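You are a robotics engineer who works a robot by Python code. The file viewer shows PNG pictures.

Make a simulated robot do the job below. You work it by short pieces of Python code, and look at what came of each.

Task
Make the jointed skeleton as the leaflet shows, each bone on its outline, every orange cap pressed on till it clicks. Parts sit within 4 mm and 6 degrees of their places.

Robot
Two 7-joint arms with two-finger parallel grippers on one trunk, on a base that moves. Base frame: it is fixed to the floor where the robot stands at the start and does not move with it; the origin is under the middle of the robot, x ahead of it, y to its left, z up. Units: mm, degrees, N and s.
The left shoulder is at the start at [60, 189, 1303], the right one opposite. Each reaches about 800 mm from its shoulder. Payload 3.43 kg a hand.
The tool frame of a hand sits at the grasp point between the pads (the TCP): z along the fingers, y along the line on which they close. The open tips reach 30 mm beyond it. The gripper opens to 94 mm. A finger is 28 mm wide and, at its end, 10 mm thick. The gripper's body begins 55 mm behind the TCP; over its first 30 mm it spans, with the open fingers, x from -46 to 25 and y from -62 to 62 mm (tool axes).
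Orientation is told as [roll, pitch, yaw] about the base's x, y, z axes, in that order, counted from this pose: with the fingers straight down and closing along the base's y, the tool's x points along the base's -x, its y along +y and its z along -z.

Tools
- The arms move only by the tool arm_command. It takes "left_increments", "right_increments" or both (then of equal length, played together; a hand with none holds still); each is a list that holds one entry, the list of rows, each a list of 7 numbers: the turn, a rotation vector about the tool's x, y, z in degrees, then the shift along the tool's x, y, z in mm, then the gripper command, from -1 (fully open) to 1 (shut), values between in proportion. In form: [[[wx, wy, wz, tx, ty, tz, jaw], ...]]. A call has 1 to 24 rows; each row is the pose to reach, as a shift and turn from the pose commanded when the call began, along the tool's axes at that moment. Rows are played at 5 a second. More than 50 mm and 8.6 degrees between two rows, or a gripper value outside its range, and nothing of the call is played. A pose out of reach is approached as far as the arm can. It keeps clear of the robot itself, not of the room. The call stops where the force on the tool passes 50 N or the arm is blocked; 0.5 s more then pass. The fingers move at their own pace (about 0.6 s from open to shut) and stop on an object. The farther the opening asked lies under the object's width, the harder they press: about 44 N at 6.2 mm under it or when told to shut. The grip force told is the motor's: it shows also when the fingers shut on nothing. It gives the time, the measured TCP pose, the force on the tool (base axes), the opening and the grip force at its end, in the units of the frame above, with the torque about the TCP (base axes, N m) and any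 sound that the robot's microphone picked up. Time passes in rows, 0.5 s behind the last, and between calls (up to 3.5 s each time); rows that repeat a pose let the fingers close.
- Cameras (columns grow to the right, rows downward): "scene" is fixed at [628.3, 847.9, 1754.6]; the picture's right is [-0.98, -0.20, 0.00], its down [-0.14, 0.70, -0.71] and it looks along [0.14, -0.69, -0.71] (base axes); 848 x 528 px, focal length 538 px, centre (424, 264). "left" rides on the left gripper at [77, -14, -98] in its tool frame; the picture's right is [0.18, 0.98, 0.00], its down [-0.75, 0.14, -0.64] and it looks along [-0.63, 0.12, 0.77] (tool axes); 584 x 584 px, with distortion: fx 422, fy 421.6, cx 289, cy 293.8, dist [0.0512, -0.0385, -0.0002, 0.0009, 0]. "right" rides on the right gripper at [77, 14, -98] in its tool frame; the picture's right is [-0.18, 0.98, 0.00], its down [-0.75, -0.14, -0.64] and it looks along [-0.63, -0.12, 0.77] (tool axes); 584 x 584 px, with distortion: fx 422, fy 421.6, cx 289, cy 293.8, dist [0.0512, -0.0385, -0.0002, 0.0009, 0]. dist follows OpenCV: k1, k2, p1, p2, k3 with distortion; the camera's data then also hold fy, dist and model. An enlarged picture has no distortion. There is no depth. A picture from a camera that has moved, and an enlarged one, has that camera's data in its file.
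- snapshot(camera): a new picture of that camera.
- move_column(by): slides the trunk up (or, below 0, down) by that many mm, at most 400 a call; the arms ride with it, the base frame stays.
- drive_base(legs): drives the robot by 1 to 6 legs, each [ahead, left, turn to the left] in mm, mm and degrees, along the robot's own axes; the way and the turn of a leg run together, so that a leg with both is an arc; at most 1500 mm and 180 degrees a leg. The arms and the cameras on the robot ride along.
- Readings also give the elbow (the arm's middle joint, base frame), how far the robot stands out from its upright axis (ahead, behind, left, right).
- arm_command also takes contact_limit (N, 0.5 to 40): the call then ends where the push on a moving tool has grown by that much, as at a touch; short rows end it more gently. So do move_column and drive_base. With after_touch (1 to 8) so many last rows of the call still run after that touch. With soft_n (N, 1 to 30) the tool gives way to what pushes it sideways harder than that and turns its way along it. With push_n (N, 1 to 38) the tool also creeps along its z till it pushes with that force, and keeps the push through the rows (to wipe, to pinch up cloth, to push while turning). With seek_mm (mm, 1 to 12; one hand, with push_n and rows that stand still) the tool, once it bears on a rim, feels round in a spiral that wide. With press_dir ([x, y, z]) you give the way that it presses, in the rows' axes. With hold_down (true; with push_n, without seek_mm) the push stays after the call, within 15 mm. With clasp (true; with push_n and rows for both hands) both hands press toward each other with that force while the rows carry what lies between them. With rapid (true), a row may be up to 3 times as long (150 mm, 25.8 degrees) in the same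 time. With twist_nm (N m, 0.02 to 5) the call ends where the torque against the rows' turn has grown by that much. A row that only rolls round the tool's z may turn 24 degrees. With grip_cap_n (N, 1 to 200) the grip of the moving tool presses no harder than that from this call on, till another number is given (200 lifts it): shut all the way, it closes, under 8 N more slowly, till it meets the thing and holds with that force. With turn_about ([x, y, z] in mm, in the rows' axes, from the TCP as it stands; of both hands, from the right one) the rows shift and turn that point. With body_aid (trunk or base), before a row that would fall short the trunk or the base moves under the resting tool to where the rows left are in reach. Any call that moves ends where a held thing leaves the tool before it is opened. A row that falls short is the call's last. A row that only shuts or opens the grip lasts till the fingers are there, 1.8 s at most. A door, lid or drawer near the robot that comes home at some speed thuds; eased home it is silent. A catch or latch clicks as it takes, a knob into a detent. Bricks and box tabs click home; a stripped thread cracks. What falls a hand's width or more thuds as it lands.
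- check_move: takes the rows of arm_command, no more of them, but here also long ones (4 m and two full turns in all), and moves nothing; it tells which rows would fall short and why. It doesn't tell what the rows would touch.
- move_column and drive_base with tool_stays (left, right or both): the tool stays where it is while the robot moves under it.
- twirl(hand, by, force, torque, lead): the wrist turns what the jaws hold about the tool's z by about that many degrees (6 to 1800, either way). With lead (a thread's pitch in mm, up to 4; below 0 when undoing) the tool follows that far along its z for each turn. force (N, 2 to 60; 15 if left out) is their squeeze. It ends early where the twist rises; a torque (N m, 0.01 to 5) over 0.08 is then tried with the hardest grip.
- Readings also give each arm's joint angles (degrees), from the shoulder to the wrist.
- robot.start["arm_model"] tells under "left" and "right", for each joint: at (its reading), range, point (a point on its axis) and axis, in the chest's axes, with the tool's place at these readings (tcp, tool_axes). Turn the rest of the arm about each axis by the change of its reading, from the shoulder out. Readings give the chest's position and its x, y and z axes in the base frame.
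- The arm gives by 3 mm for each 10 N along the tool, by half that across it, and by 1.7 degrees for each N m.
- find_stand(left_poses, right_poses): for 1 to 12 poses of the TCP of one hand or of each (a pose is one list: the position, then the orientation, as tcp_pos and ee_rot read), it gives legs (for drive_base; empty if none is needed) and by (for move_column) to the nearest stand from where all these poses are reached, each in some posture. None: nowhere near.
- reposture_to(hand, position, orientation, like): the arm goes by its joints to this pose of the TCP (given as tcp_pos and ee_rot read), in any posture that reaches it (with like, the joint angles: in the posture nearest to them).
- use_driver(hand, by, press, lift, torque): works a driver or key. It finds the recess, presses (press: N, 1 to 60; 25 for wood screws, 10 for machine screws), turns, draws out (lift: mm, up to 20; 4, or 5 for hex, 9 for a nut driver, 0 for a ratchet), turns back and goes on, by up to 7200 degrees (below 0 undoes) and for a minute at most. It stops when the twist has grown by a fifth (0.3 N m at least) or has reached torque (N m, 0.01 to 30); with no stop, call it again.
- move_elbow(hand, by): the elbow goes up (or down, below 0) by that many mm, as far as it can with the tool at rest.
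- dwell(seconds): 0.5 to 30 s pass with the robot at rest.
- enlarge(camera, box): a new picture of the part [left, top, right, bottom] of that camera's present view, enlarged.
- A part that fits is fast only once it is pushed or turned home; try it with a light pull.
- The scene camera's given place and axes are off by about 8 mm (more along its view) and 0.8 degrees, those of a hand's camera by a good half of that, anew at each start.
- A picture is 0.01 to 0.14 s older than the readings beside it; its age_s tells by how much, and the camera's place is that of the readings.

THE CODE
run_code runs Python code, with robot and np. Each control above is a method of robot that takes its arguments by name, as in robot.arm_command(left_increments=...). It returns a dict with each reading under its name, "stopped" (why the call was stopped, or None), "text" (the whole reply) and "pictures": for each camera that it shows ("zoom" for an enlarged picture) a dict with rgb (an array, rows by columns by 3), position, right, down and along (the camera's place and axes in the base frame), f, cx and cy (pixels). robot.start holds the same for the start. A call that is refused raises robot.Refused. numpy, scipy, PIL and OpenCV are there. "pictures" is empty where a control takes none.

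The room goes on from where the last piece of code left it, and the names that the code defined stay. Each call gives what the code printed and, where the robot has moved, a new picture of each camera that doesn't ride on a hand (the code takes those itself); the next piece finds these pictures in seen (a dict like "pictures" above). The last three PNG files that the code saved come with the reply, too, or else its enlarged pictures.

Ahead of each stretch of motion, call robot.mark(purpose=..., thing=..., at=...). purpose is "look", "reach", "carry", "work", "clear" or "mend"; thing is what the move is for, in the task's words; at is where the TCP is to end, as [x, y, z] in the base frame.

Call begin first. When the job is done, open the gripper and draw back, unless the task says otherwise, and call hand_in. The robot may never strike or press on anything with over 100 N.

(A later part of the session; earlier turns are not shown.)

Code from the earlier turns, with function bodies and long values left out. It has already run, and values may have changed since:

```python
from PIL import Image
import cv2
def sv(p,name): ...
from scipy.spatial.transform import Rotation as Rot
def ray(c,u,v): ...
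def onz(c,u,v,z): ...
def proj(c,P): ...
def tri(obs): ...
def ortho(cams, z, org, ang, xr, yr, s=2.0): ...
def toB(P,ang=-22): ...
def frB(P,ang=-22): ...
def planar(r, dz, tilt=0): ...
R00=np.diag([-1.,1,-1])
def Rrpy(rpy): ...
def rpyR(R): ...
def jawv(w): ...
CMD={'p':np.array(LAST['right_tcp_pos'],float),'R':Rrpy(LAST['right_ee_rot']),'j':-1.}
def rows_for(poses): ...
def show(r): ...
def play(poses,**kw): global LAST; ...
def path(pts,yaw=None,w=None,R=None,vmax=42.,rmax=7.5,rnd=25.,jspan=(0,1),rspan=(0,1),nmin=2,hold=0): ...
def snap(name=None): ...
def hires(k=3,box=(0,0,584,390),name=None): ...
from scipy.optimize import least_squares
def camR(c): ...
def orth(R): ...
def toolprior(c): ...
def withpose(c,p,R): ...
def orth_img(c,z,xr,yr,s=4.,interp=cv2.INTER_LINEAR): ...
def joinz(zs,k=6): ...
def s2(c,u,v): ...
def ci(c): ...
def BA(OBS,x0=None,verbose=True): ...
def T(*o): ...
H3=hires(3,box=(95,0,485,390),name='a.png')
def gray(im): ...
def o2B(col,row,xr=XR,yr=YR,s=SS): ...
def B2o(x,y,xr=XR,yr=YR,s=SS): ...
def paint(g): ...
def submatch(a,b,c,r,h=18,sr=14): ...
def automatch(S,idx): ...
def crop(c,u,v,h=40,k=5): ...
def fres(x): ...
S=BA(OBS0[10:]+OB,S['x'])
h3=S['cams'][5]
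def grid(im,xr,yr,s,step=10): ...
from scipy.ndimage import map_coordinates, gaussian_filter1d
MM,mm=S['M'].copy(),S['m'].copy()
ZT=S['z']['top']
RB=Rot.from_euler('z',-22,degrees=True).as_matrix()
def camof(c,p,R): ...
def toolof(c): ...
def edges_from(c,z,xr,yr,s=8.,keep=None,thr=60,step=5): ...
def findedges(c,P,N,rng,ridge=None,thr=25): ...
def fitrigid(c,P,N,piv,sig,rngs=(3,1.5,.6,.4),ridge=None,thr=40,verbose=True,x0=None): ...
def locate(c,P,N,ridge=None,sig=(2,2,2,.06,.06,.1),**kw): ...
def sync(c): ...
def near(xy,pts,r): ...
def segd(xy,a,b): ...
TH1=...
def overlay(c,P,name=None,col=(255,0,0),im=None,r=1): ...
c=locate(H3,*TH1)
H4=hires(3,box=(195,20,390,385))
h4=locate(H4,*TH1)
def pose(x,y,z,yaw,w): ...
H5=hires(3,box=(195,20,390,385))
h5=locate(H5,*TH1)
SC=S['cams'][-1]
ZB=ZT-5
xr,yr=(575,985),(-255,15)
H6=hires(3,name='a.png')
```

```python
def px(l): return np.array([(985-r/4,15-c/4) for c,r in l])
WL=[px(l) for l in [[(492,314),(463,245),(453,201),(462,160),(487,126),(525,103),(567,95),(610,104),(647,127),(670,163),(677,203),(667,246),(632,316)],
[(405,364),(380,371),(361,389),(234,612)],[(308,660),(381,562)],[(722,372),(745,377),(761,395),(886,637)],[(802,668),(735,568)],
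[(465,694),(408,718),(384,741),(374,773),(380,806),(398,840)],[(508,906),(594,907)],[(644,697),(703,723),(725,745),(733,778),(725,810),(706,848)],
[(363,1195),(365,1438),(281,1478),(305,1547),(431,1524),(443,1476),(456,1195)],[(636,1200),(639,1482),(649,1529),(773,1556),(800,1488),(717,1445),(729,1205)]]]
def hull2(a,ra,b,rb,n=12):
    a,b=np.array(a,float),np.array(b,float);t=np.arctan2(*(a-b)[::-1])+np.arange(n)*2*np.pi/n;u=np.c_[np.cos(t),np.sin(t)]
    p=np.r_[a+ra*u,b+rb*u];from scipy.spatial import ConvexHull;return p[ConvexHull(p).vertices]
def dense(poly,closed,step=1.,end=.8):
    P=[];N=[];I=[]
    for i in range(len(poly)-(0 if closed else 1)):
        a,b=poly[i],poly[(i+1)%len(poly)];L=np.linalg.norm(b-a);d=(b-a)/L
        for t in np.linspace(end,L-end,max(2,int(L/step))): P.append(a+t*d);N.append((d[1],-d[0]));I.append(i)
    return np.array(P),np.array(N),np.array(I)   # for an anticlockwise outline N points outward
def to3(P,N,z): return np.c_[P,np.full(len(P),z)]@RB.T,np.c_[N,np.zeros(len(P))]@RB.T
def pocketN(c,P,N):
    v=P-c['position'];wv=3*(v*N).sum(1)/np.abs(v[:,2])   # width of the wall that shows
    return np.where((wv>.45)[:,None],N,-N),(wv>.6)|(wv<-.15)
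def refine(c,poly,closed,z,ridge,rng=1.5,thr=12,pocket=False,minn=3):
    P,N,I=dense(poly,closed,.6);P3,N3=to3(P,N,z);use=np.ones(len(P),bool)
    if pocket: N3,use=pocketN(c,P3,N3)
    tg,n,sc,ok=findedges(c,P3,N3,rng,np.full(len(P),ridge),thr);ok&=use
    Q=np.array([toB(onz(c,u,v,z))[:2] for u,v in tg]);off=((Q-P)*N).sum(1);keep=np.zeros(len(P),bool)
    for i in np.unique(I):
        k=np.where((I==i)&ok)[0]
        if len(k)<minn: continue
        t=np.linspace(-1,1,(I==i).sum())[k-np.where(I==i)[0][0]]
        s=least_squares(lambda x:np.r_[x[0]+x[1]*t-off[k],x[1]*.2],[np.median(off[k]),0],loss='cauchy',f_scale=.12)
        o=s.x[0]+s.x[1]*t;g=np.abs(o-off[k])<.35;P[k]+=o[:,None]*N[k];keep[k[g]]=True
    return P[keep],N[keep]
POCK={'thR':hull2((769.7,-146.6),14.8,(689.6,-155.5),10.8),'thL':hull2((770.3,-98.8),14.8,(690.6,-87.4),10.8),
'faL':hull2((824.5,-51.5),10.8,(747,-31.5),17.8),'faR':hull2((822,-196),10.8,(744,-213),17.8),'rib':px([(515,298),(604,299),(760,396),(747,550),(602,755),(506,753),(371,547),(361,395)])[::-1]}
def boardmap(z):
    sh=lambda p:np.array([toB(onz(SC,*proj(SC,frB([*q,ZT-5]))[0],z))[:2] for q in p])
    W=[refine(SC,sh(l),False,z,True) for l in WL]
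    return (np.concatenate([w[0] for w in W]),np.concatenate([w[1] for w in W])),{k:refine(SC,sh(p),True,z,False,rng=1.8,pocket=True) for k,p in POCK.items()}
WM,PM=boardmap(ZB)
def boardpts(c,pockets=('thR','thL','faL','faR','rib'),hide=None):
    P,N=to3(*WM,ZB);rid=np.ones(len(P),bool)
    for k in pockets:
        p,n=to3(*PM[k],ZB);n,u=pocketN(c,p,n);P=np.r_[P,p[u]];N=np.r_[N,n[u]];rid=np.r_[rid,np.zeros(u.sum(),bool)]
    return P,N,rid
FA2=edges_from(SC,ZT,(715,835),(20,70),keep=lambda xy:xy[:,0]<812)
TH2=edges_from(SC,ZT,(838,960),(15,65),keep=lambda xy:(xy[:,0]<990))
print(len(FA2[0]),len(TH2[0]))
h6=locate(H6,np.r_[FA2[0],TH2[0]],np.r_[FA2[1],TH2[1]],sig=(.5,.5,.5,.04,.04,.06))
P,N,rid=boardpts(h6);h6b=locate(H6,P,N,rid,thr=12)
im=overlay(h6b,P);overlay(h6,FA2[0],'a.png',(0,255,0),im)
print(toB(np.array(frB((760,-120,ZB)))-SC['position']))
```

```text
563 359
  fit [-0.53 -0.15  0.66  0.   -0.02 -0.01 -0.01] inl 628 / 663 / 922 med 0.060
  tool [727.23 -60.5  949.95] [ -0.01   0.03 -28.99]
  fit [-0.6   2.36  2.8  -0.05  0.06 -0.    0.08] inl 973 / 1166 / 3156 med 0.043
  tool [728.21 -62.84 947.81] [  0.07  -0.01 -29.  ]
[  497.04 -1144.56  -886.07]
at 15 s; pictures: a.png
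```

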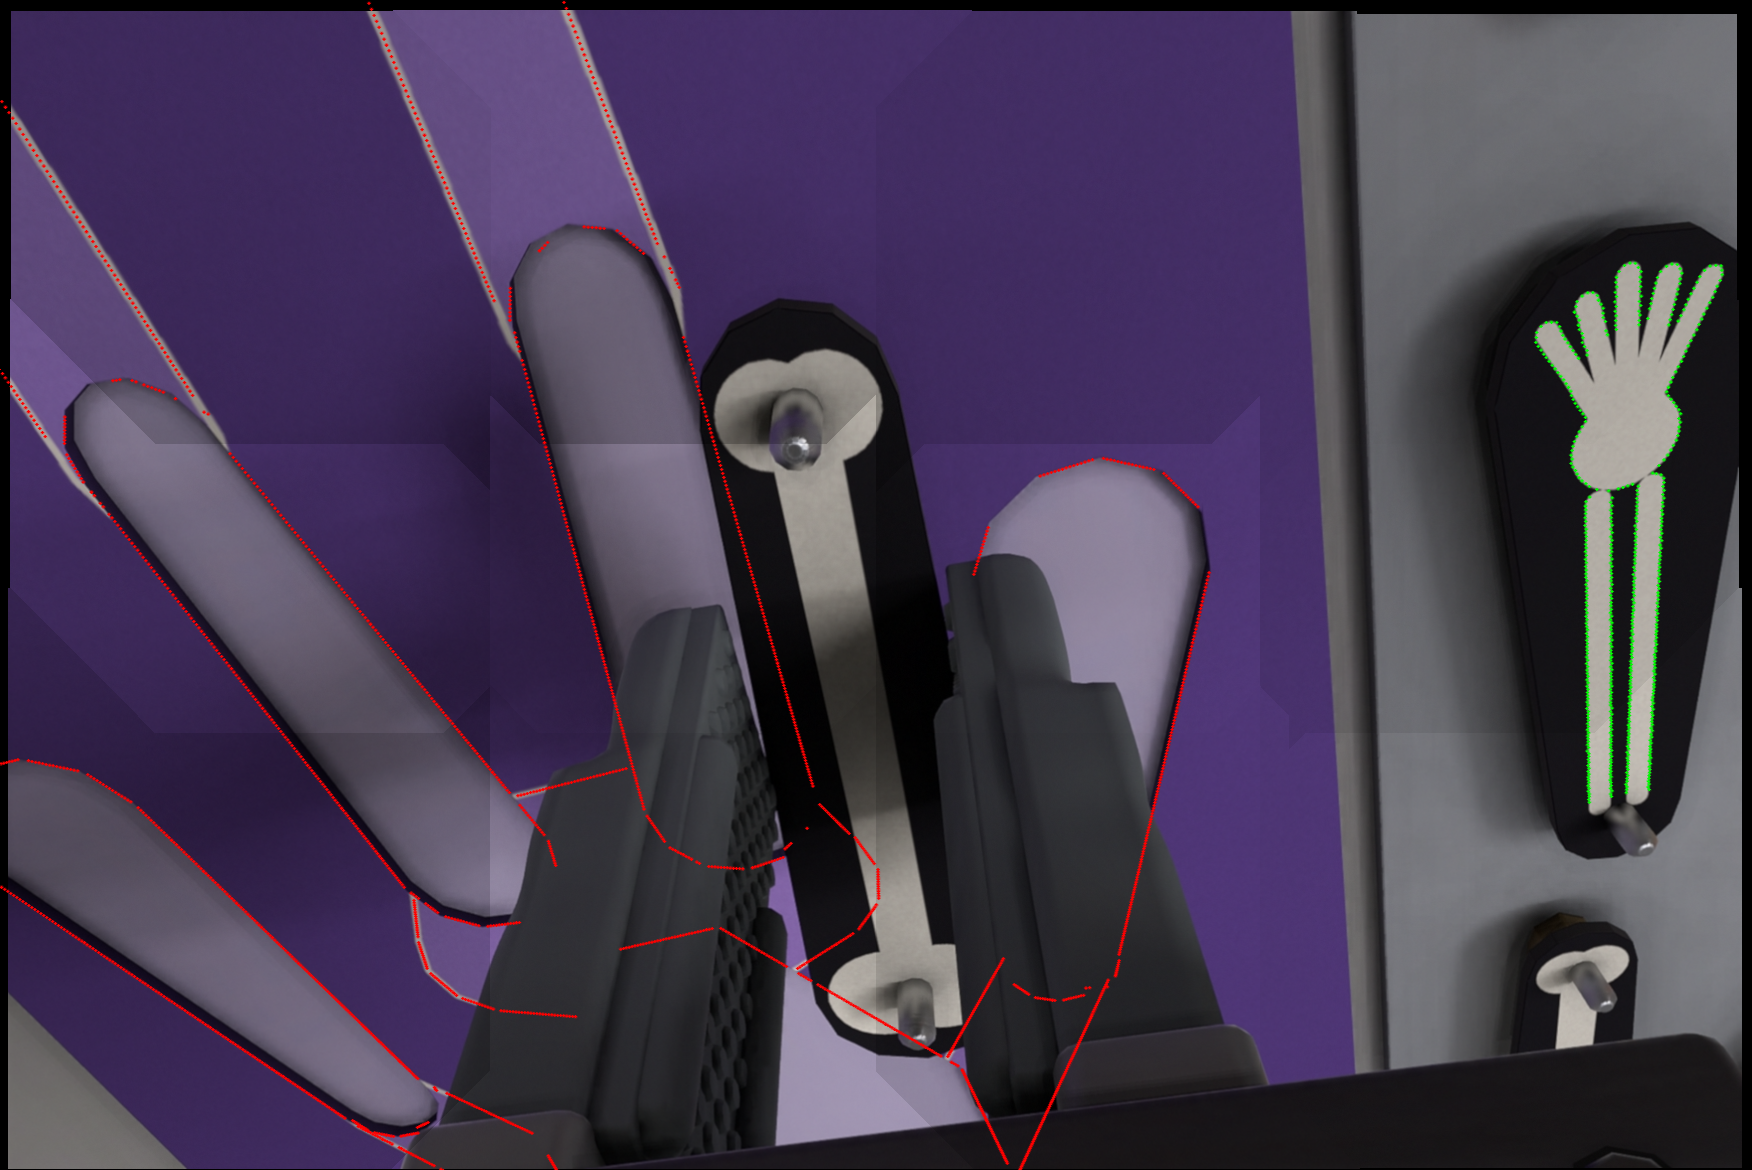

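```python
ZB=ZT-3.;WM,PM=boardmap(ZB)
P,N,rid=boardpts(h6);h6b=locate(H6,P,N,rid,thr=12)
def polyd(poly,Q):
    # signed distance (outside +) to a convex anticlockwise outline
    a=poly;b=np.roll(poly,-1,0);d=(b-a)/np.linalg.norm(b-a,axis=1)[:,None];n=np.c_[d[:,1],-d[:,0]]
    return (np.einsum('qj,ej->qe',Q,n)-(a*n).sum(1)).max(1)
def fithull(Q,x0):
    s=least_squares(lambda x:polyd(hull2(x[:2],x[2],x[3:5],x[5]),Q),x0,loss='cauchy',f_scale=.12);print('  hull',s.x,'len %.2f ang %.2f'%(np.linalg.norm(s.x[:2]-s.x[3:5]),np.degrees(np.arctan2(*(s.x[:2]-s.x[3:5])[::-1]))),'med %.3f'%np.median(np.abs(s.fun)),len(Q));return s.x
def silhouette(c,poly,z,rng=1.5,thr=20):
    P,N,I=dense(poly,True,.6);P3,N3=to3(P,N,z);low=((P3-c['position'])*N3).sum(1)<0;P3[low,2]-=3
    tg,n,sc,ok=findedges(c,P3,N3,rng,None,thr);return np.array([toB(onz(c,u,v,zz))[:2] for (u,v),zz in zip(tg[ok],P3[ok,2])])
def pocketedge(c,poly,rng=1.2,thr=12):
    P,N,I=dense(poly,True,.6);P3,N3=to3(P,N,ZB);N3,u=pocketN(c,P3,N3);tg,n,sc,ok=findedges(c,P3,N3,rng,None,thr)
    return np.array([toB(onz(c,u_,v,ZB))[:2] for u_,v in tg[ok&u]])
x=np.array([816.8,166.9,14,736.4,172.2,10])
for _ in range(2): x=fithull(silhouette(h3,hull2(x[:2],x[2],x[3:5],x[5]),ZT),x)
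xTH=x
PK={}
for k,x0 in dict(thR=[768.6,-144,14.8,688.5,-153,10.8],thL=[769.2,-96.3,14.8,689.5,-85,10.8],faL=[823.4,-49,10.8,746,-29,17.8],faR=[821,-193.5,10.8,743,-210.5,17.8]).items():
    print(k);x=fithull(PM[k][0],x0);PK[k]=x
    if k=='thR': PK[k]=fithull(np.r_[pocketedge(h6b,hull2(x[:2],x[2],x[3:5],x[5])),PM[k][0]],x)
def frame(a,b,z):
    """origin at a, x from b toward a (bench xy) -> base R,t"""
    an=np.arctan2(*(np.array(a)-np.array(b))[::-1]);return RB@Rot.from_euler('z',an).as_matrix(),frB([a[0],a[1],z])
def local(E,F): return (E[0]-F[1])@F[0],E[1]@F[0]
def fitpart(c,Tm,F,sig=(3,3,3,2,2,3),**kw):
    P,N=Tm[0]@F[0].T+F[1],Tm[1]@F[0].T;R,t,x,n=fitrigid(c,P,N,P.mean(0),sig,**kw);return R@F[0],R@F[1]+t
def inv(F): return F[0].T,-F[0].T@F[1]
def mul(A,B): return A[0]@B[0],A[0]@B[1]+A[1]
def tf(c): p,R=toolof(c);return R,p
def pF(F,nm=''): print(' ',nm,toB(F[1]),Rot.from_matrix(RB.T@F[0]).as_euler('xyz',degrees=True))
Fth=frame(xTH[:2],xTH[3:5],ZT);T_TH=local(TH1,Fth)
G=mul(inv(tf(h5)),Fth);print(G[1])
F=fitpart(h6b,T_TH,mul(tf(h6b),G));G=mul(inv(tf(h6b)),F);print(G[1]);pF(F)
```

```text
fit [-0.69 -0.2   1.22 -0.05  0.06  0.    0.07] inl 974 / 1166 / 3155 med 0.044
  tool [727.33 -60.42 949.39] [  0.07  -0.01 -29.  ]
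  hull [816.64 166.83  13.95 736.43 172.5   10.02] len 80.41 ang -4.04 med 0.013 350
  hull [816.64 166.83  13.95 736.43 172.5   10.03] len 80.41 ang -4.04 med 0.013 352
thR
  hull [ 768.67 -144.18   14.81  688.56 -152.68   10.85] len 80.56 ang 6.05 med 0.010 333
  hull [ 768.69 -144.22   14.82  688.56 -152.73   10.83] len 80.58 ang 6.06 med 0.056 671
thL
  hull [769.61 -96.27  14.84 689.77 -84.76  10.85] len 80.66 ang -8.20 med 0.008 359
faL
  hull [823.48 -49.3   10.82 746.06 -28.92  17.87] len 80.06 ang -14.75 med 0.007 390
faR
  hull [ 820.84 -193.12   10.8   742.61 -210.59   17.83] len 80.15 ang 12.59 med 0.003 375
[-46.42  -0.33  26.7 ]
  fit [ 0.09 -0.07 -0.12 -0.05 -0.06 -0.01  0.01] inl 316 / 316 / 345 med 0.006
[-46.54  -0.36  26.77]
   [773.49 -66.42 922.64] [ 0.01 -0.1  -7.55]
at 15 s; pictures: none, as the robot has not moved
```

```python
def tooltarget(Ft,G,dz=0):
    R,p=mul(Ft,inv(G));return p+[0,0,dz],R
def err(F,Ft,pts):
    for q in pts:
        q=np.array(list(q)+[0.]);print('   off at',q[:2],RB.T@(F[0]@q+F[1]-Ft[0]@q-Ft[1]))
Ft=frame(PK['thR'][:2],PK['thR'][3:5],ZB+3)
CMD['p']=toolof(h6b)[0]
p,R=tooltarget(Ft,G,4);print(toB(p),rpyR(R));R=Rrpy([0,0,rpyR(R)[2]])
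robot.mark(purpose='carry',thing='first thigh bone',at=list(p-[0,0,4]))
r=play(path([p+[0,0,18],p],R=R,vmax=25,rnd=18))
def look(box=(100,0,490,390),k=2,pockets=('thR','thL','faL','faR','rib'),extra=None):
    c=hires(k,box=box);p,R=toolprior(c);P,N,rid=boardpts(camof(c,p,R),pockets)
    for E in (extra or []): P=np.r_[P,E[0]];N=np.r_[N,E[1]];rid=np.r_[rid,np.zeros(len(E[0]),bool)]
    return locate(c,P,N,rid,thr=12),P
h,P=look(box=(0,0,584,390),k=3)
F=fitpart(h,T_TH,mul(tf(h),G));G=mul(inv(tf(h)),F);pF(F);err(F,Ft,[(0,0),(-80.4,0)])
overlay(h,P,'a.png');
```

```text
[ 722.46 -149.25  905.39] [  0.06   0.09 -15.38]
t 17.3 stop None | tcpB [ 723.94 -149.28  906.3 ] rot [0.0, 0.2, -15.5] | cmdB [ 722.46 -149.25  905.39] [  0.     0.   -15.38] | F [0.1, 0.3, -0.3] M [-0.01, -0.03, -0.03] w 23.7 g 17.5
   > right joints allow a turn about the tool's z of: [220.0, -120.0]
  fit [-0.3  -0.73  0.51 -0.05  0.07  0.04 -0.08] inl 752 / 857 / 3069 med 0.061
  tool [ 724.03 -148.79  905.62] [  0.     0.14 -15.55]
  fit [ 0.   -0.   -0.01 -0.01  0.    0.01  0.  ] inl 313 / 316 / 345 med 0.007
   [ 770.25 -143.92  878.72] [-0.06  0.05  5.9 ]
   off at [0. 0.] [1.56 0.3  4.17]
   off at [-80.4   0. ] [1.54 0.52 4.24]
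at 17 s; pictures: scene, a.png
```

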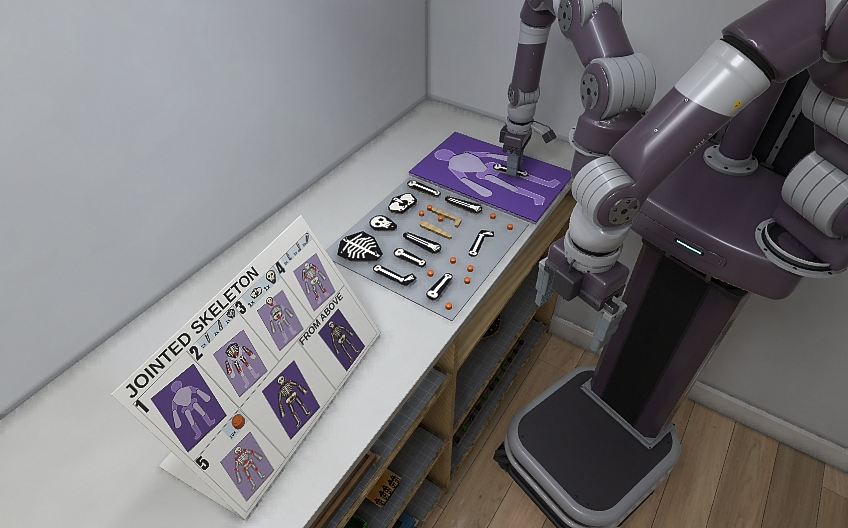

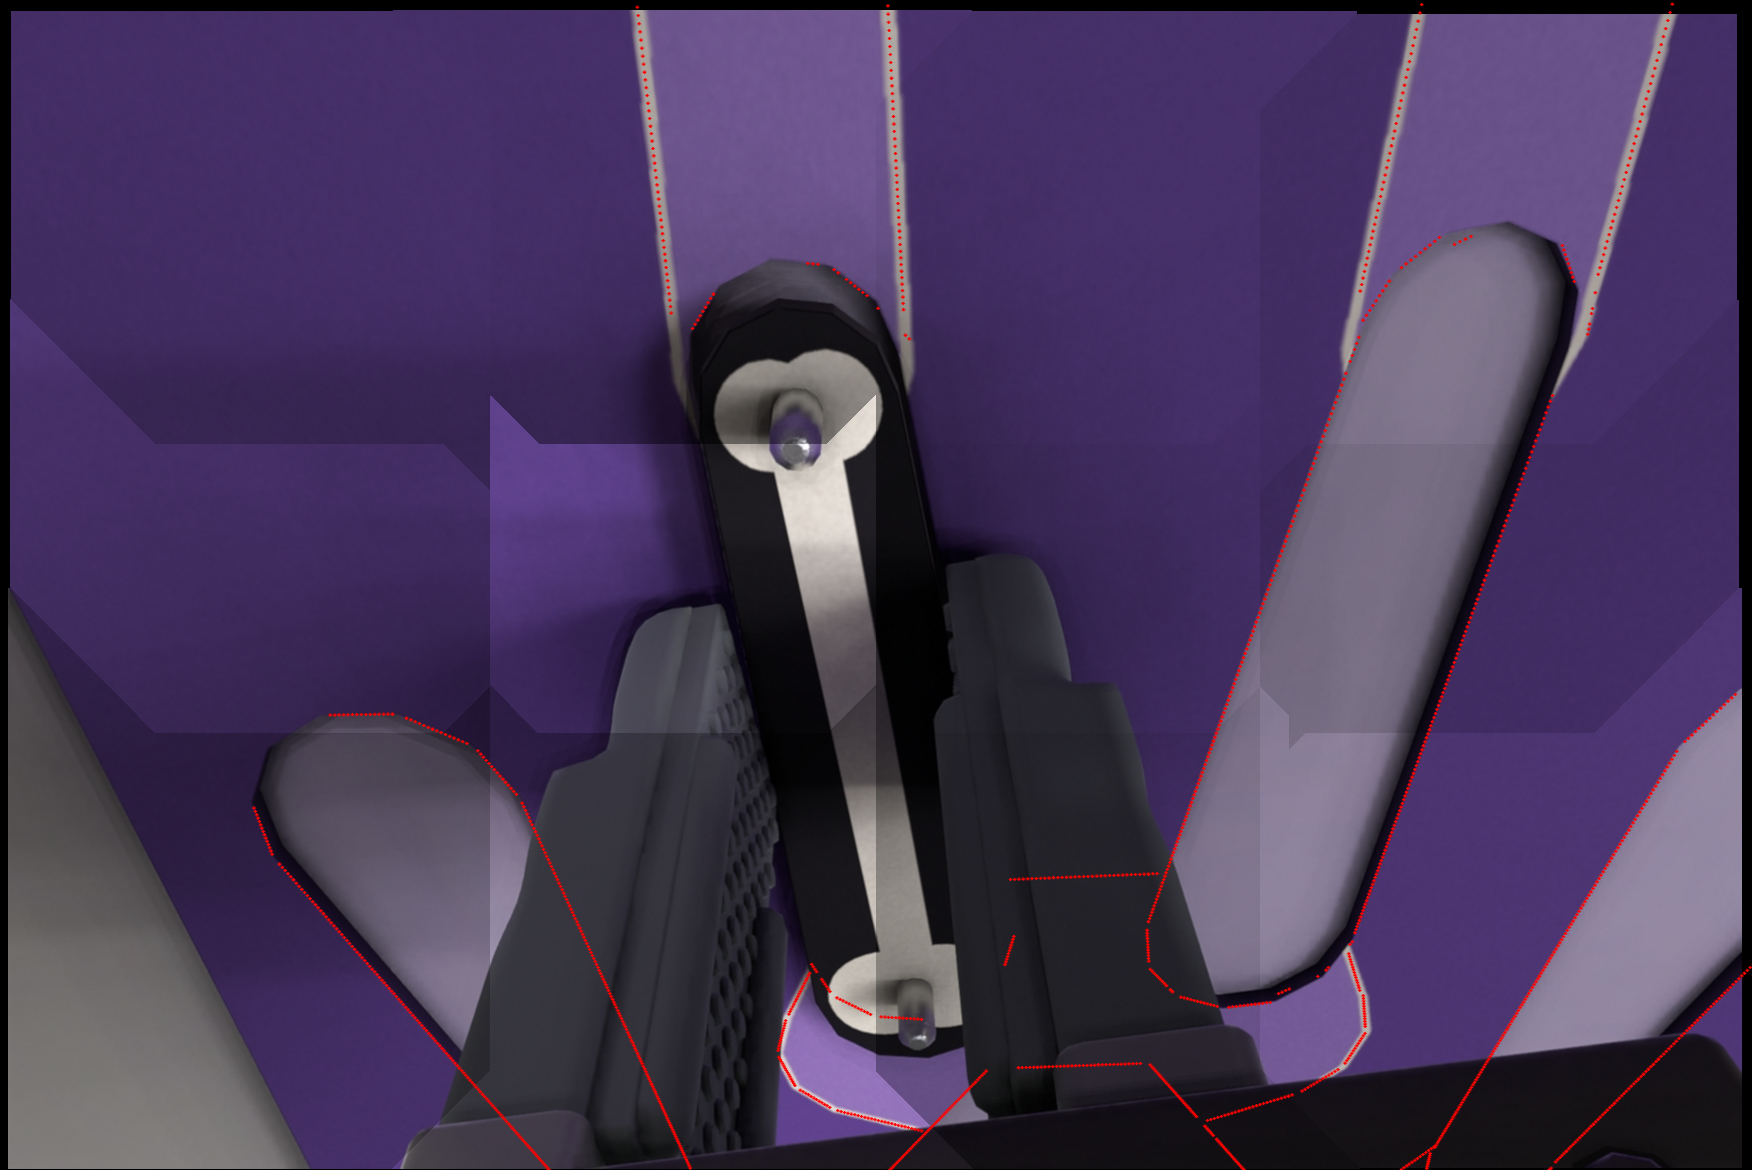

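```python
def corr(h,Ft,G,dz):
    """rebases the commanded pose on what the picture shows; returns the level tool pose for the part at Ft"""
    p0,R0_=toolof(h);p,R=tooltarget(Ft,G,dz);dy=rpyR(R)[2]-rpyR(R0_)[2]
    CMD['p']=p0;e=rpyR(CMD['R']);CMD['R']=Rrpy([e[0],e[1],rpyR(R0_)[2]])
    return p,Rrpy([e[0],e[1],rpyR(R)[2]])
p,R=corr(h,Ft,G,0)
r=play([(p+[0,0,d],R,1.) for d in (3,2,1,0.3,-.4,-1.1,-1.8)],contact_limit=3)
h,P=look(box=(0,0,584,390),k=2)
F=fitpart(h,T_TH,mul(tf(h),G));G2=mul(inv(tf(h)),F);pF(F);err(F,Ft,[(0,0),(-80.4,0)]);print(G2[1])
overlay(h,P,'a.png');
```

```text
t 19.3 stop stopped in row 7 (right hand): the force on the tool changed by as much as was asked; the commanded pose now lies on the row's line, as far along as the tool got | tcpB [ 722.16 -150.21  902.  ] rot [0.0, 0.2, -15.5] | cmdB [ 722.16 -150.21  902.  ] [  0.     0.   -15.39] | F [0.6, 0.3, 0.3] M [0.03, 0.02, -0.01] w 23.7 g 17.0
   > right joints allow a turn about the tool's z of: [230.0, -120.0]
   > stopped in row 7 (right hand): the force on the tool changed by as much as was asked; the commanded pose now lies on the row's line, as far along as the tool got
  fit [-0.65 -0.18 -0.1  -0.07  0.11  0.06 -0.08] inl 709 / 766 / 3075 med 0.062
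  tool [ 722.41 -149.85  901.67] [  0.04   0.15 -15.55]
  fit [-0.02 -0.   -0.02 -0.03  0.01 -0.   -0.02] inl 316 / 316 / 345 med 0.005
   [ 768.61 -144.98  874.75] [-0.05  0.06  5.9 ]
   off at [0. 0.] [-0.07 -0.75  0.19]
   off at [-80.4   0. ] [-0.1  -0.53  0.28]
[-46.52  -0.37  26.8 ]
at 19 s; pictures: scene, a.png
```

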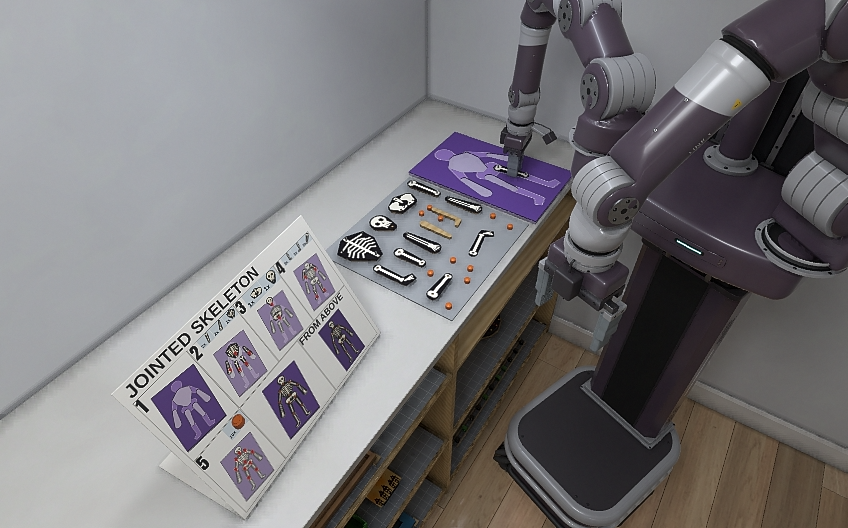

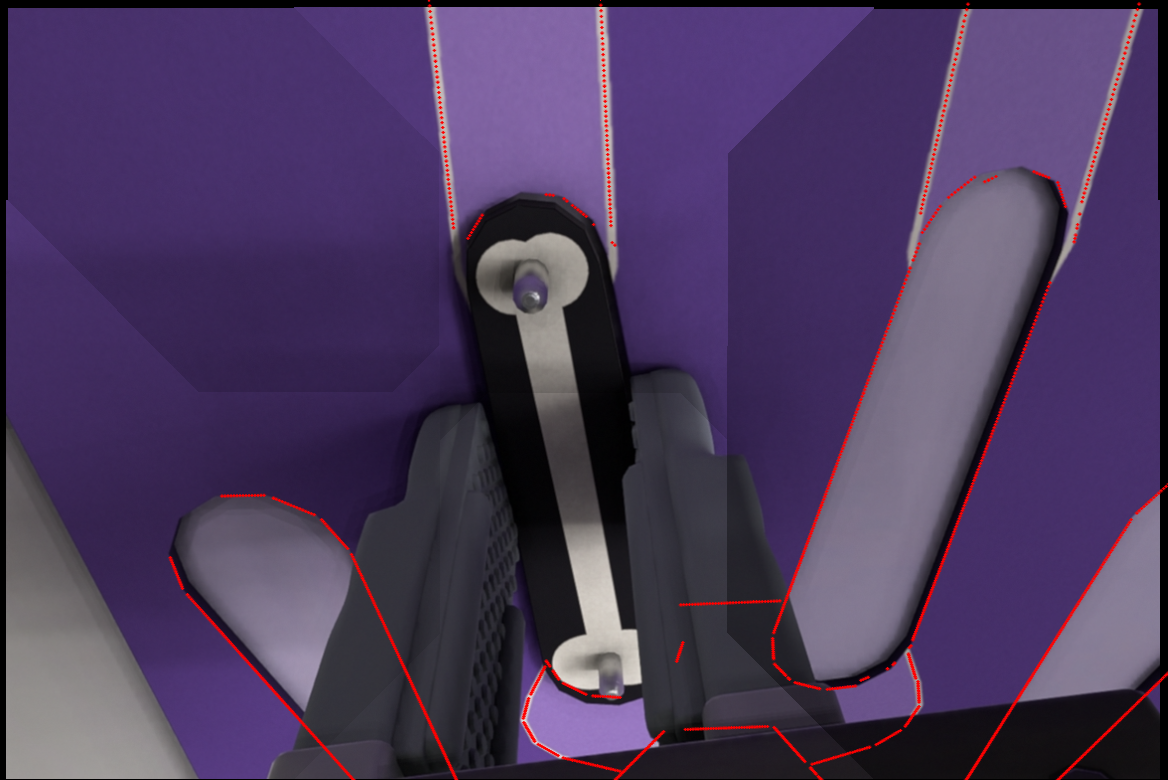

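```python
G=G2
p,R=corr(h,Ft,G,0.5)
r=play([(p,R,1.)])
h,P=look(box=(0,0,584,390),k=2)
F=fitpart(h,T_TH,mul(tf(h),G));G2=mul(inv(tf(h)),F);pF(F);err(F,Ft,[(0,0),(-80.4,0)]);print(G2[1])
```

```text
t 19.7 stop None | tcpB [ 722.28 -149.73  902.  ] rot [-0.1, 0.2, -15.3] | cmdB [ 722.47 -149.25  901.92] [  0.     0.   -15.39] | F [0.6, 0.5, 0.0] M [0.0, -0.01, 0.0] w 23.7 g 17.2
   > right joints allow a turn about the tool's z of: [230.0, -120.0]
  fit [-0.29 -0.44  0.33 -0.09  0.11  0.08 -0.07] inl 705 / 773 / 3075 med 0.065
  tool [ 722.4  -149.39  901.65] [  0.03   0.18 -15.34]
  fit [ 0.   -0.   -0.   -0.   -0.    0.01 -0.02] inl 316 / 316 / 345 med 0.004
   [ 768.57 -144.35  874.71] [-0.07  0.09  6.12]
   off at [0. 0.] [-0.11 -0.12  0.16]
   off at [-80.4   0. ] [-0.11 -0.2   0.28]
[-46.53  -0.36  26.8 ]
at 20 s; pictures: scene, 140_zoom.png, 141_zoom.png, 142_zoom.png
```

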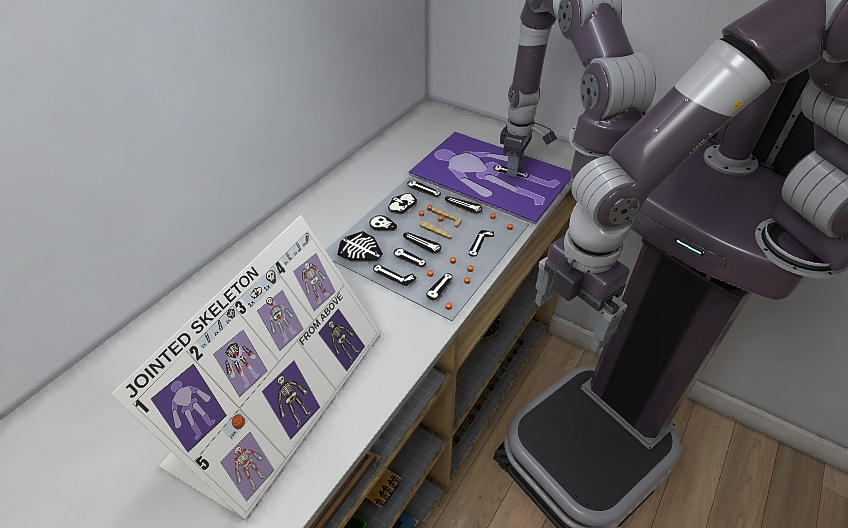

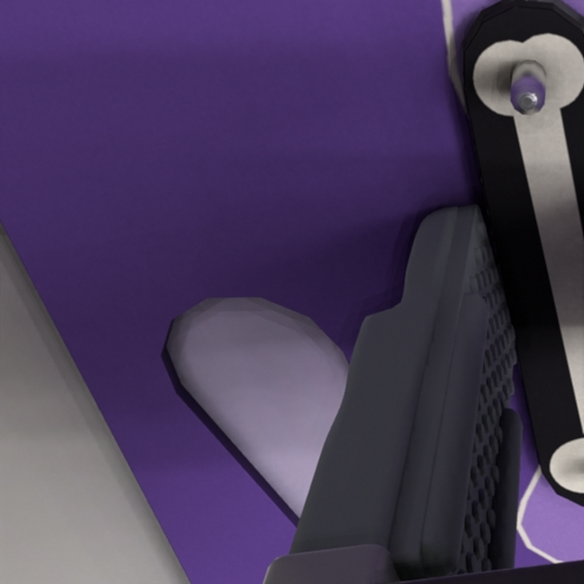

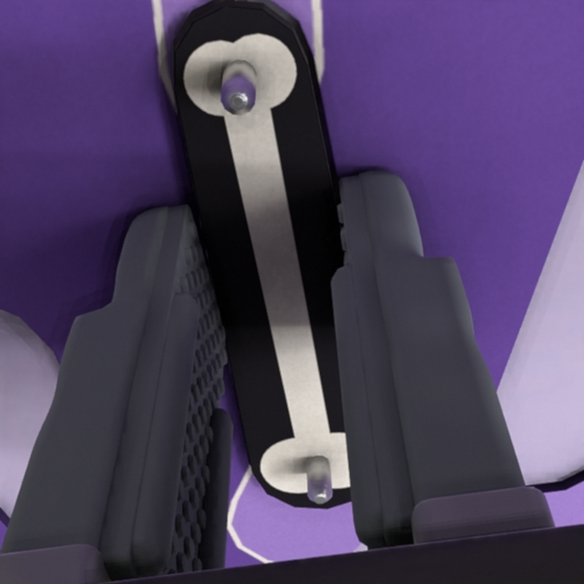

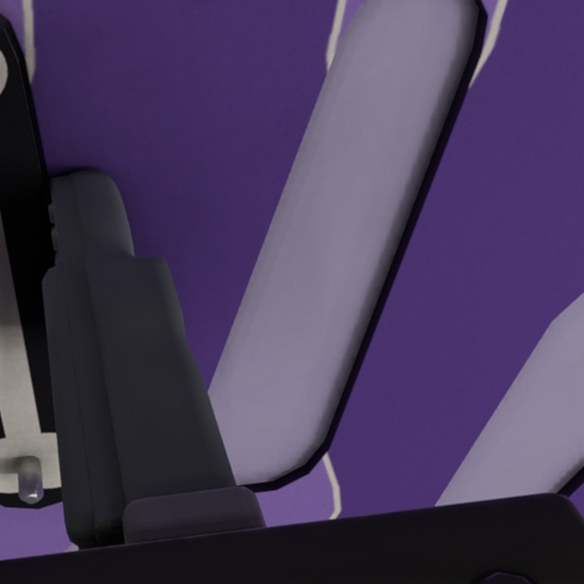

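```python
def release(w,up=22,n=2):
    p,R=CMD['p'].copy(),CMD['R'].copy();j=jawv(w)
    return play([(p,R,j)]*n+[(p+[0,0,up*s],R,j) for s in (.2,.6,1.)])
robot.mark(purpose='clear',thing='first thigh bone',at=list(CMD['p']+[0,0,25]))
r=release(36,25,3)
h,P=look(box=(0,0,584,390),k=2,pockets=('thL','faL','faR','rib'))
Fin=frame(PK['thR'][:2],PK['thR'][3:5],ZB)
F=fitpart(h,T_TH,Fin);pF(F);err(F,Fin,[(0,0),(-80.4,0)]);PLACED={'thR':(T_TH,F)}
overlay(h,T_TH[0]@F[0].T+F[1],'a.png')
F2=fitpart(SC,T_TH,frame((936,39),(856,41.5),ZT),sig=(3,3,.01,.01,.01,3));pF(F2)
```

```text
t 21.5 stop None | tcpB [ 722.15 -149.68  927.1 ] rot [0.2, -0.2, -15.1] | cmdB [ 722.47 -149.25  926.92] [  0.     0.   -15.39] | F [-0.1, -0.2, 0.2] M [0.0, 0.0, 0.02] w 35.8 g 0.1
   > right joints allow a turn about the tool's z of: [220.0, -120.0]
  fit [ 0.03 -0.06  0.38  0.01  0.05  0.01 -0.08] inl 924 / 997 / 3001 med 0.052
  tool [ 722.07 -149.11  926.85] [  0.2   -0.25 -15.14]
  fit [ 0.26  0.28 -0.26 -0.   -0.12  0.42 -0.03] inl 345 / 345 / 345 med 0.004
   [ 768.79 -143.58  871.37] [ 0.03 -0.11  6.48]
   off at [0. 0.] [ 0.11  0.64 -0.18]
   off at [-80.4   0. ] [ 0.17  0.06 -0.34]
  fit [-0.63  4.53 -0.   -0.   -0.    0.74 -0.02] inl 329 / 330 / 345 med 0.039
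   [933.74  43.46 874.55] [-0.   -0.   -1.05]
at 22 s; pictures: scene, a.png
```

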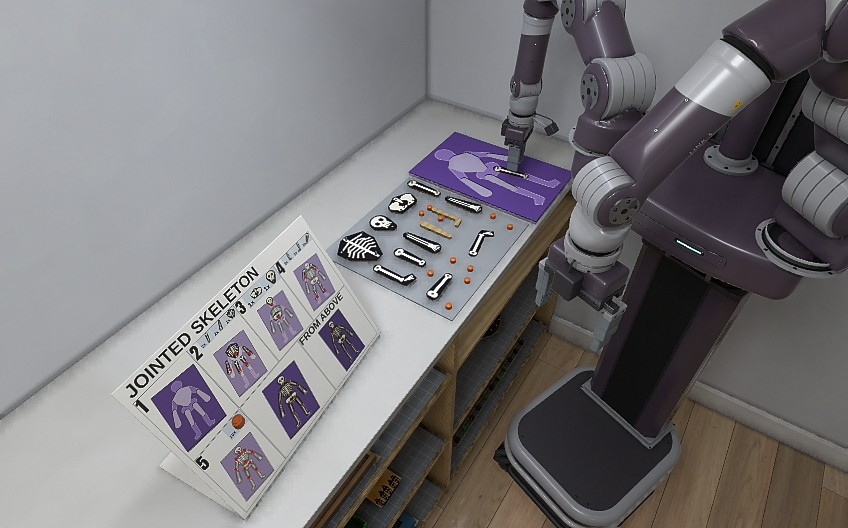

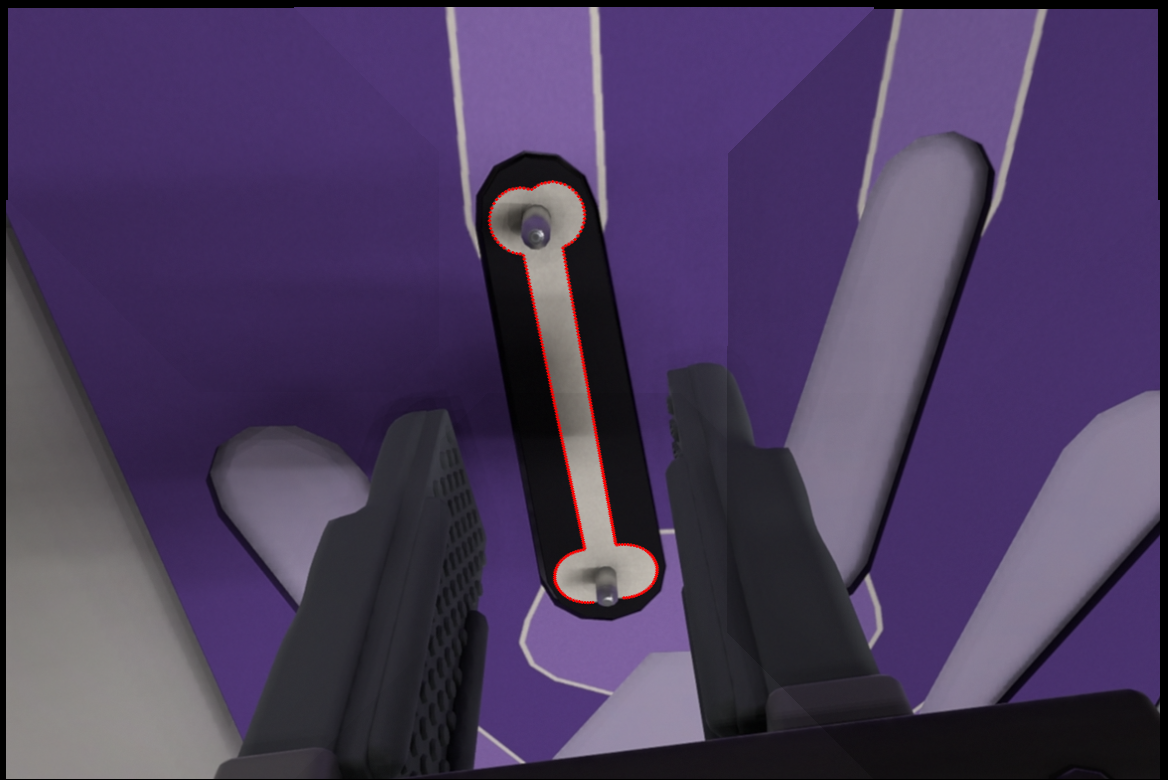

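```python
def yawF(F): return np.degrees(np.arctan2(F[0][1,0],F[0][0,0]))
def grasp_pose(F,off,dyaw=0,over=2.5):
    return F[1]+F[0]@np.array([off[0],off[1],0])+[0,0,30-over],Rrpy([0,0,yawF(F)+dyaw])
def rebase(h):
    p0,R0_=toolof(h);e=rpyR(CMD['R']);CMD['p']=p0;CMD['R']=Rrpy([e[0],e[1],rpyR(R0_)[2]])
def reach(F,off,w,name,dyaw=0,over=2.5,zs=935,dz=0,mid=None):
    p,R=grasp_pose(F,off,dyaw,over);robot.mark(purpose='reach',thing=name,at=list(p))
    pts=([mid] if mid is not None else [])+[np.r_[p[:2],max(zs,p[2]+dz+15)],p+[0,0,dz]]
    return play(path(pts,R=R,w=w,rnd=22,jspan=(0,.6),rspan=(0,.8)))
def close(F,off,dyaw=0,over=2.5,force=20,w0=None,n=4):
    p,R=grasp_pose(F,off,dyaw,over)
    return play([(p,R,CMD['j'] if w0 is None else jawv(w0))]+[(p,R,1.)]*n,grip_cap_n=force)
def world(Tm,F): return Tm[0]@F[0].T+F[1],Tm[1]@F[0].T
rebase(h)
r=reach(F2,(-46.5,0),37,'second thigh bone')
c=hires(2,box=(143,60,435,385));h=locate(c,*world(T_TH,F2));overlay(h,world(T_TH,F2)[0],'a.png');print(toB(grasp_pose(F2,(-46.5,0))[0]))
```

```text
t 24.0 stop None | tcpB [888.07  44.3  902.4 ] rot [0.1, -0.1, -23.0] | cmdB [887.24  44.32 902.05] [  0.     0.   -23.05] | F [0.3, 1.5, -0.2] M [0.01, -0.03, -0.03] w 36.4 g 0.0
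   > right joints allow a turn about the tool's z of: [170.0, -160.0]
  fit [ 0.22 -0.99 -0.34 -0.   -0.    0.05 -0.02] inl 345 / 345 / 345 med 0.005
  tool [887.21  45.49 902.56] [  0.17  -0.07 -23.03]
[887.24  44.32 902.05]
at 24 s; pictures: scene, a.png
```

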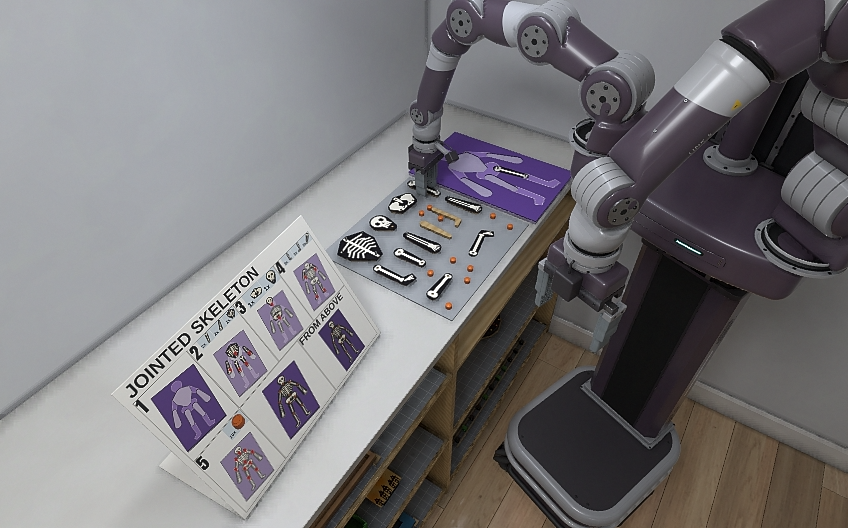

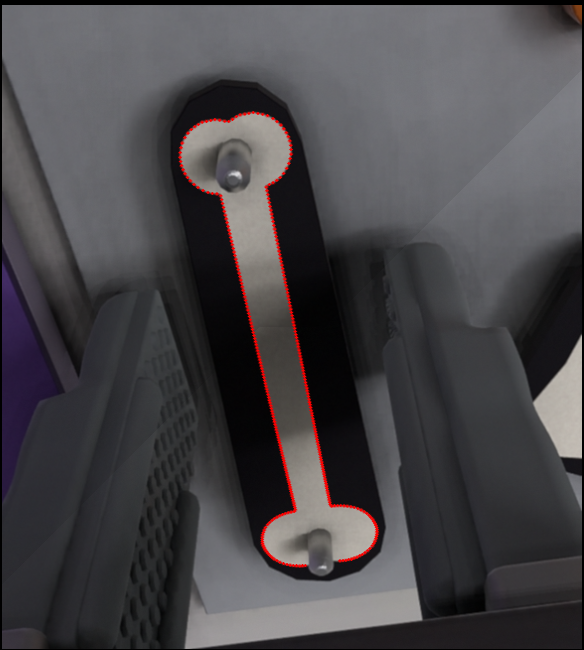

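```python
def inhand(Tm,F,box=(143,60,435,385),k=2):
    c=hires(k,box=box);h=locate(c,*world(Tm,F),sig=(2,2,2,1,1,3));G=mul(inv(tf(h)),F)
    print('  G',G[1],Rot.from_matrix(R00@G[0]).as_euler('xyz',degrees=True));return G,h
def carry(Ft,G,name,dz=3.5,zs=945,mid=None):
    p,R=tooltarget(Ft,G,dz);R=Rrpy([0,0,rpyR(R)[2]]);robot.mark(purpose='carry',thing=name,at=list(p-[0,0,dz]))
    return play(path([np.r_[CMD['p'][:2],zs]]+([mid] if mid is not None else [])+[np.r_[p[:2],zs],p],R=R,rnd=28,rspan=(.1,.85)))
def placedE(ex=()): return [world(*v) for k,v in PLACED.items() if k not in ex]
def free(): return [k for k in ('thR','thL','faL','faR','rib') if k not in PLACED]
def check(Tm,Ft,pts,name='a.png',k=2):
    global G,h,F
    h,P=look(box=(0,0,584,390),k=k,pockets=free(),extra=placedE())
    F=fitpart(h,Tm,mul(tf(h),G));G=mul(inv(tf(h)),F);pF(F);err(F,Ft,pts);print('  G',G[1])
    overlay(h,world(Tm,F)[0],name,(0,255,0),overlay(h,P))
rebase(h)
r=close(F2,(-46.5,0),w0=32)
G,h=inhand(T_TH,F2)
Ft=frame(PK['thL'][:2]-np.array([.1,0]),PK['thL'][3:5],ZB+3)
if 20<r['right_gripper_width']<27:
    r=carry(Ft,G,'second thigh bone')
    check(T_TH,Ft,[(0,0),(-80.4,0)])
```

```text
t 26.3 stop None | tcpB [887.26  43.11 902.5 ] rot [-0.2, 0.0, -23.1] | cmdB [887.24  44.32 902.05] [  0.     0.   -23.05] | F [-0.2, 0.4, 0.3] M [0.0, 0.0, 0.03] w 23.6 g 16.1
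   > right joints allow a turn about the tool's z of: [170.0, -160.0]
  fit [-0.49 -1.03 -0.43 -0.15  0.03 -0.01 -0.02] inl 315 / 315 / 345 med 0.005
  tool [887.4   44.38 901.46] [ -0.02   0.05 -23.04]
  G [-46.37  -0.06  26.86] [ 0.02 -0.05 -0.01]
t 29.3 stop None | tcpB [721.69 -89.79 905.9 ] rot [0.0, 0.0, -30.4] | cmdB [723.64 -89.58 904.96] [  0.    0.  -30.2] | F [0.5, 0.6, 0.0] M [-0.03, -0.01, -0.02] w 23.6 g 16.3
   > right joints allow a turn about the tool's z of: [360.0, -310.0]
  fit [-0.66  0.56  0.58  0.04  0.07 -0.04 -0.11] inl 790 / 894 / 3145 med 0.044
  tool [723.09 -90.94 904.96] [  0.05  -0.01 -30.29]
  fit [ 0.04 -0.03 -0.07 -0.04 -0.01  0.   -0.02] inl 315 / 315 / 345 med 0.004
   [769.03 -97.68 878.06] [ 0.04 -0.1  -8.29]
   off at [0. 0.] [-0.48 -1.41  3.51]
   off at [-80.4   0. ] [-0.46 -1.3   3.37]
  G [-46.42  -0.07  26.91]
at 29 s; pictures: scene, a.png
```

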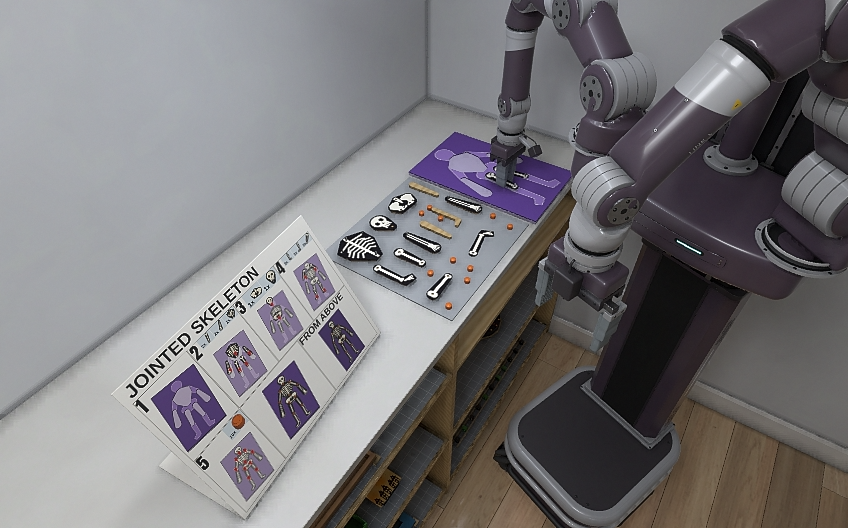

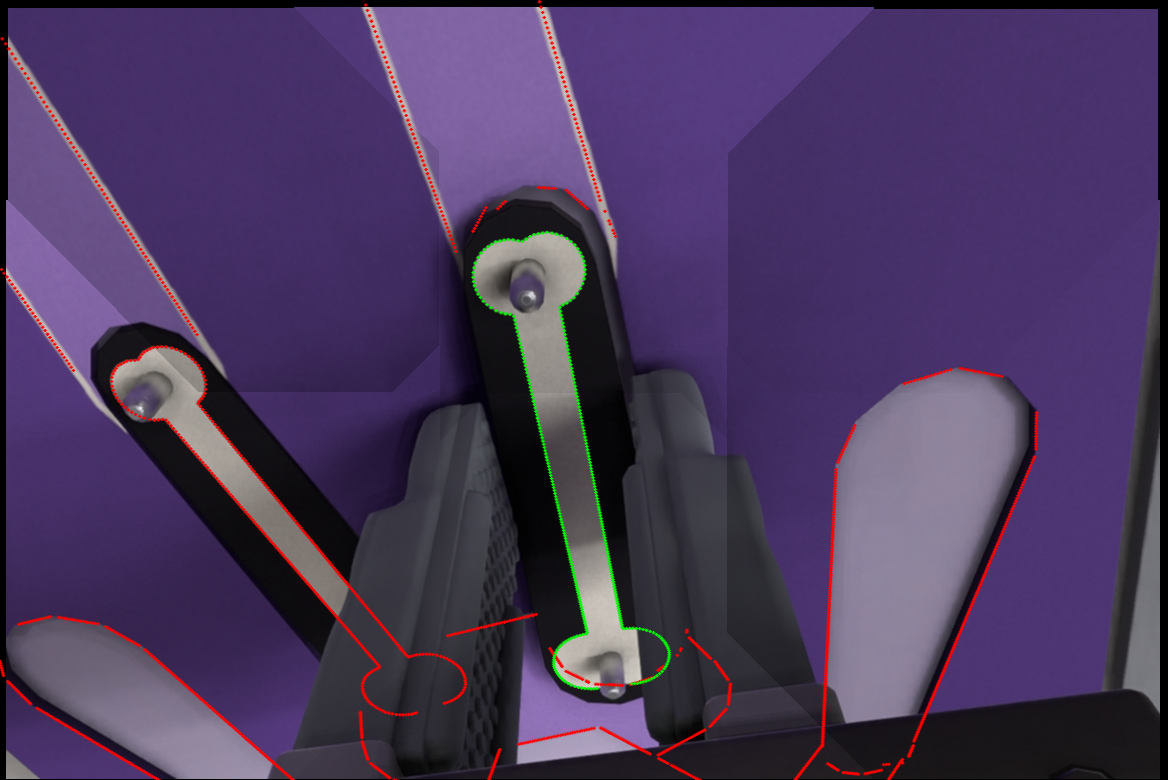

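```python
def lower(Ft,tipz=None,dz=None,n=3,lim=4,gain=1.):
    p,R=corr(h,Ft,G,0 if dz is None else dz)
    if tipz is not None: p[2]=tipz+30
    p0=CMD['p'].copy();p[:2]=p0[:2]+gain*(p[:2]-p0[:2])
    return play([(np.r_[p[:2],p0[2]+(p[2]-p0[2])*s],R,1.) for s in np.arange(1,n+1)/n],contact_limit=lim)
r=lower(Ft,tipz=ZB+.3,gain=.8)
check(T_TH,Ft,[(0,0),(-80.4,0)])
```

```text
t 30.3 stop None | tcpB [723.28 -89.47 901.8 ] rot [0.1, 0.0, -30.2] | cmdB [723.51 -89.85 901.85] [  0.    0.  -30.2] | F [-0.4, -0.1, -0.5] M [-0.04, 0.0, -0.01] w 23.6 g 16.9
   > right joints allow a turn about the tool's z of: [360.0, -310.0]
  fit [-0.27 -0.19  0.18  0.1   0.02  0.05 -0.09] inl 741 / 829 / 3145 med 0.050
  tool [723.95 -89.55 901.47] [  0.07  -0.05 -30.24]
  fit [-0.    0.    0.   -0.01  0.01  0.   -0.02] inl 315 / 316 / 345 med 0.004
   [769.9  -96.24 874.6 ] [ 0.06 -0.13 -8.25]
   off at [0. 0.] [0.4  0.03 0.05]
   off at [-80.4   0. ] [ 0.4   0.08 -0.13]
  G [-46.42  -0.06  26.91]
at 30 s; pictures: scene, a.png
```

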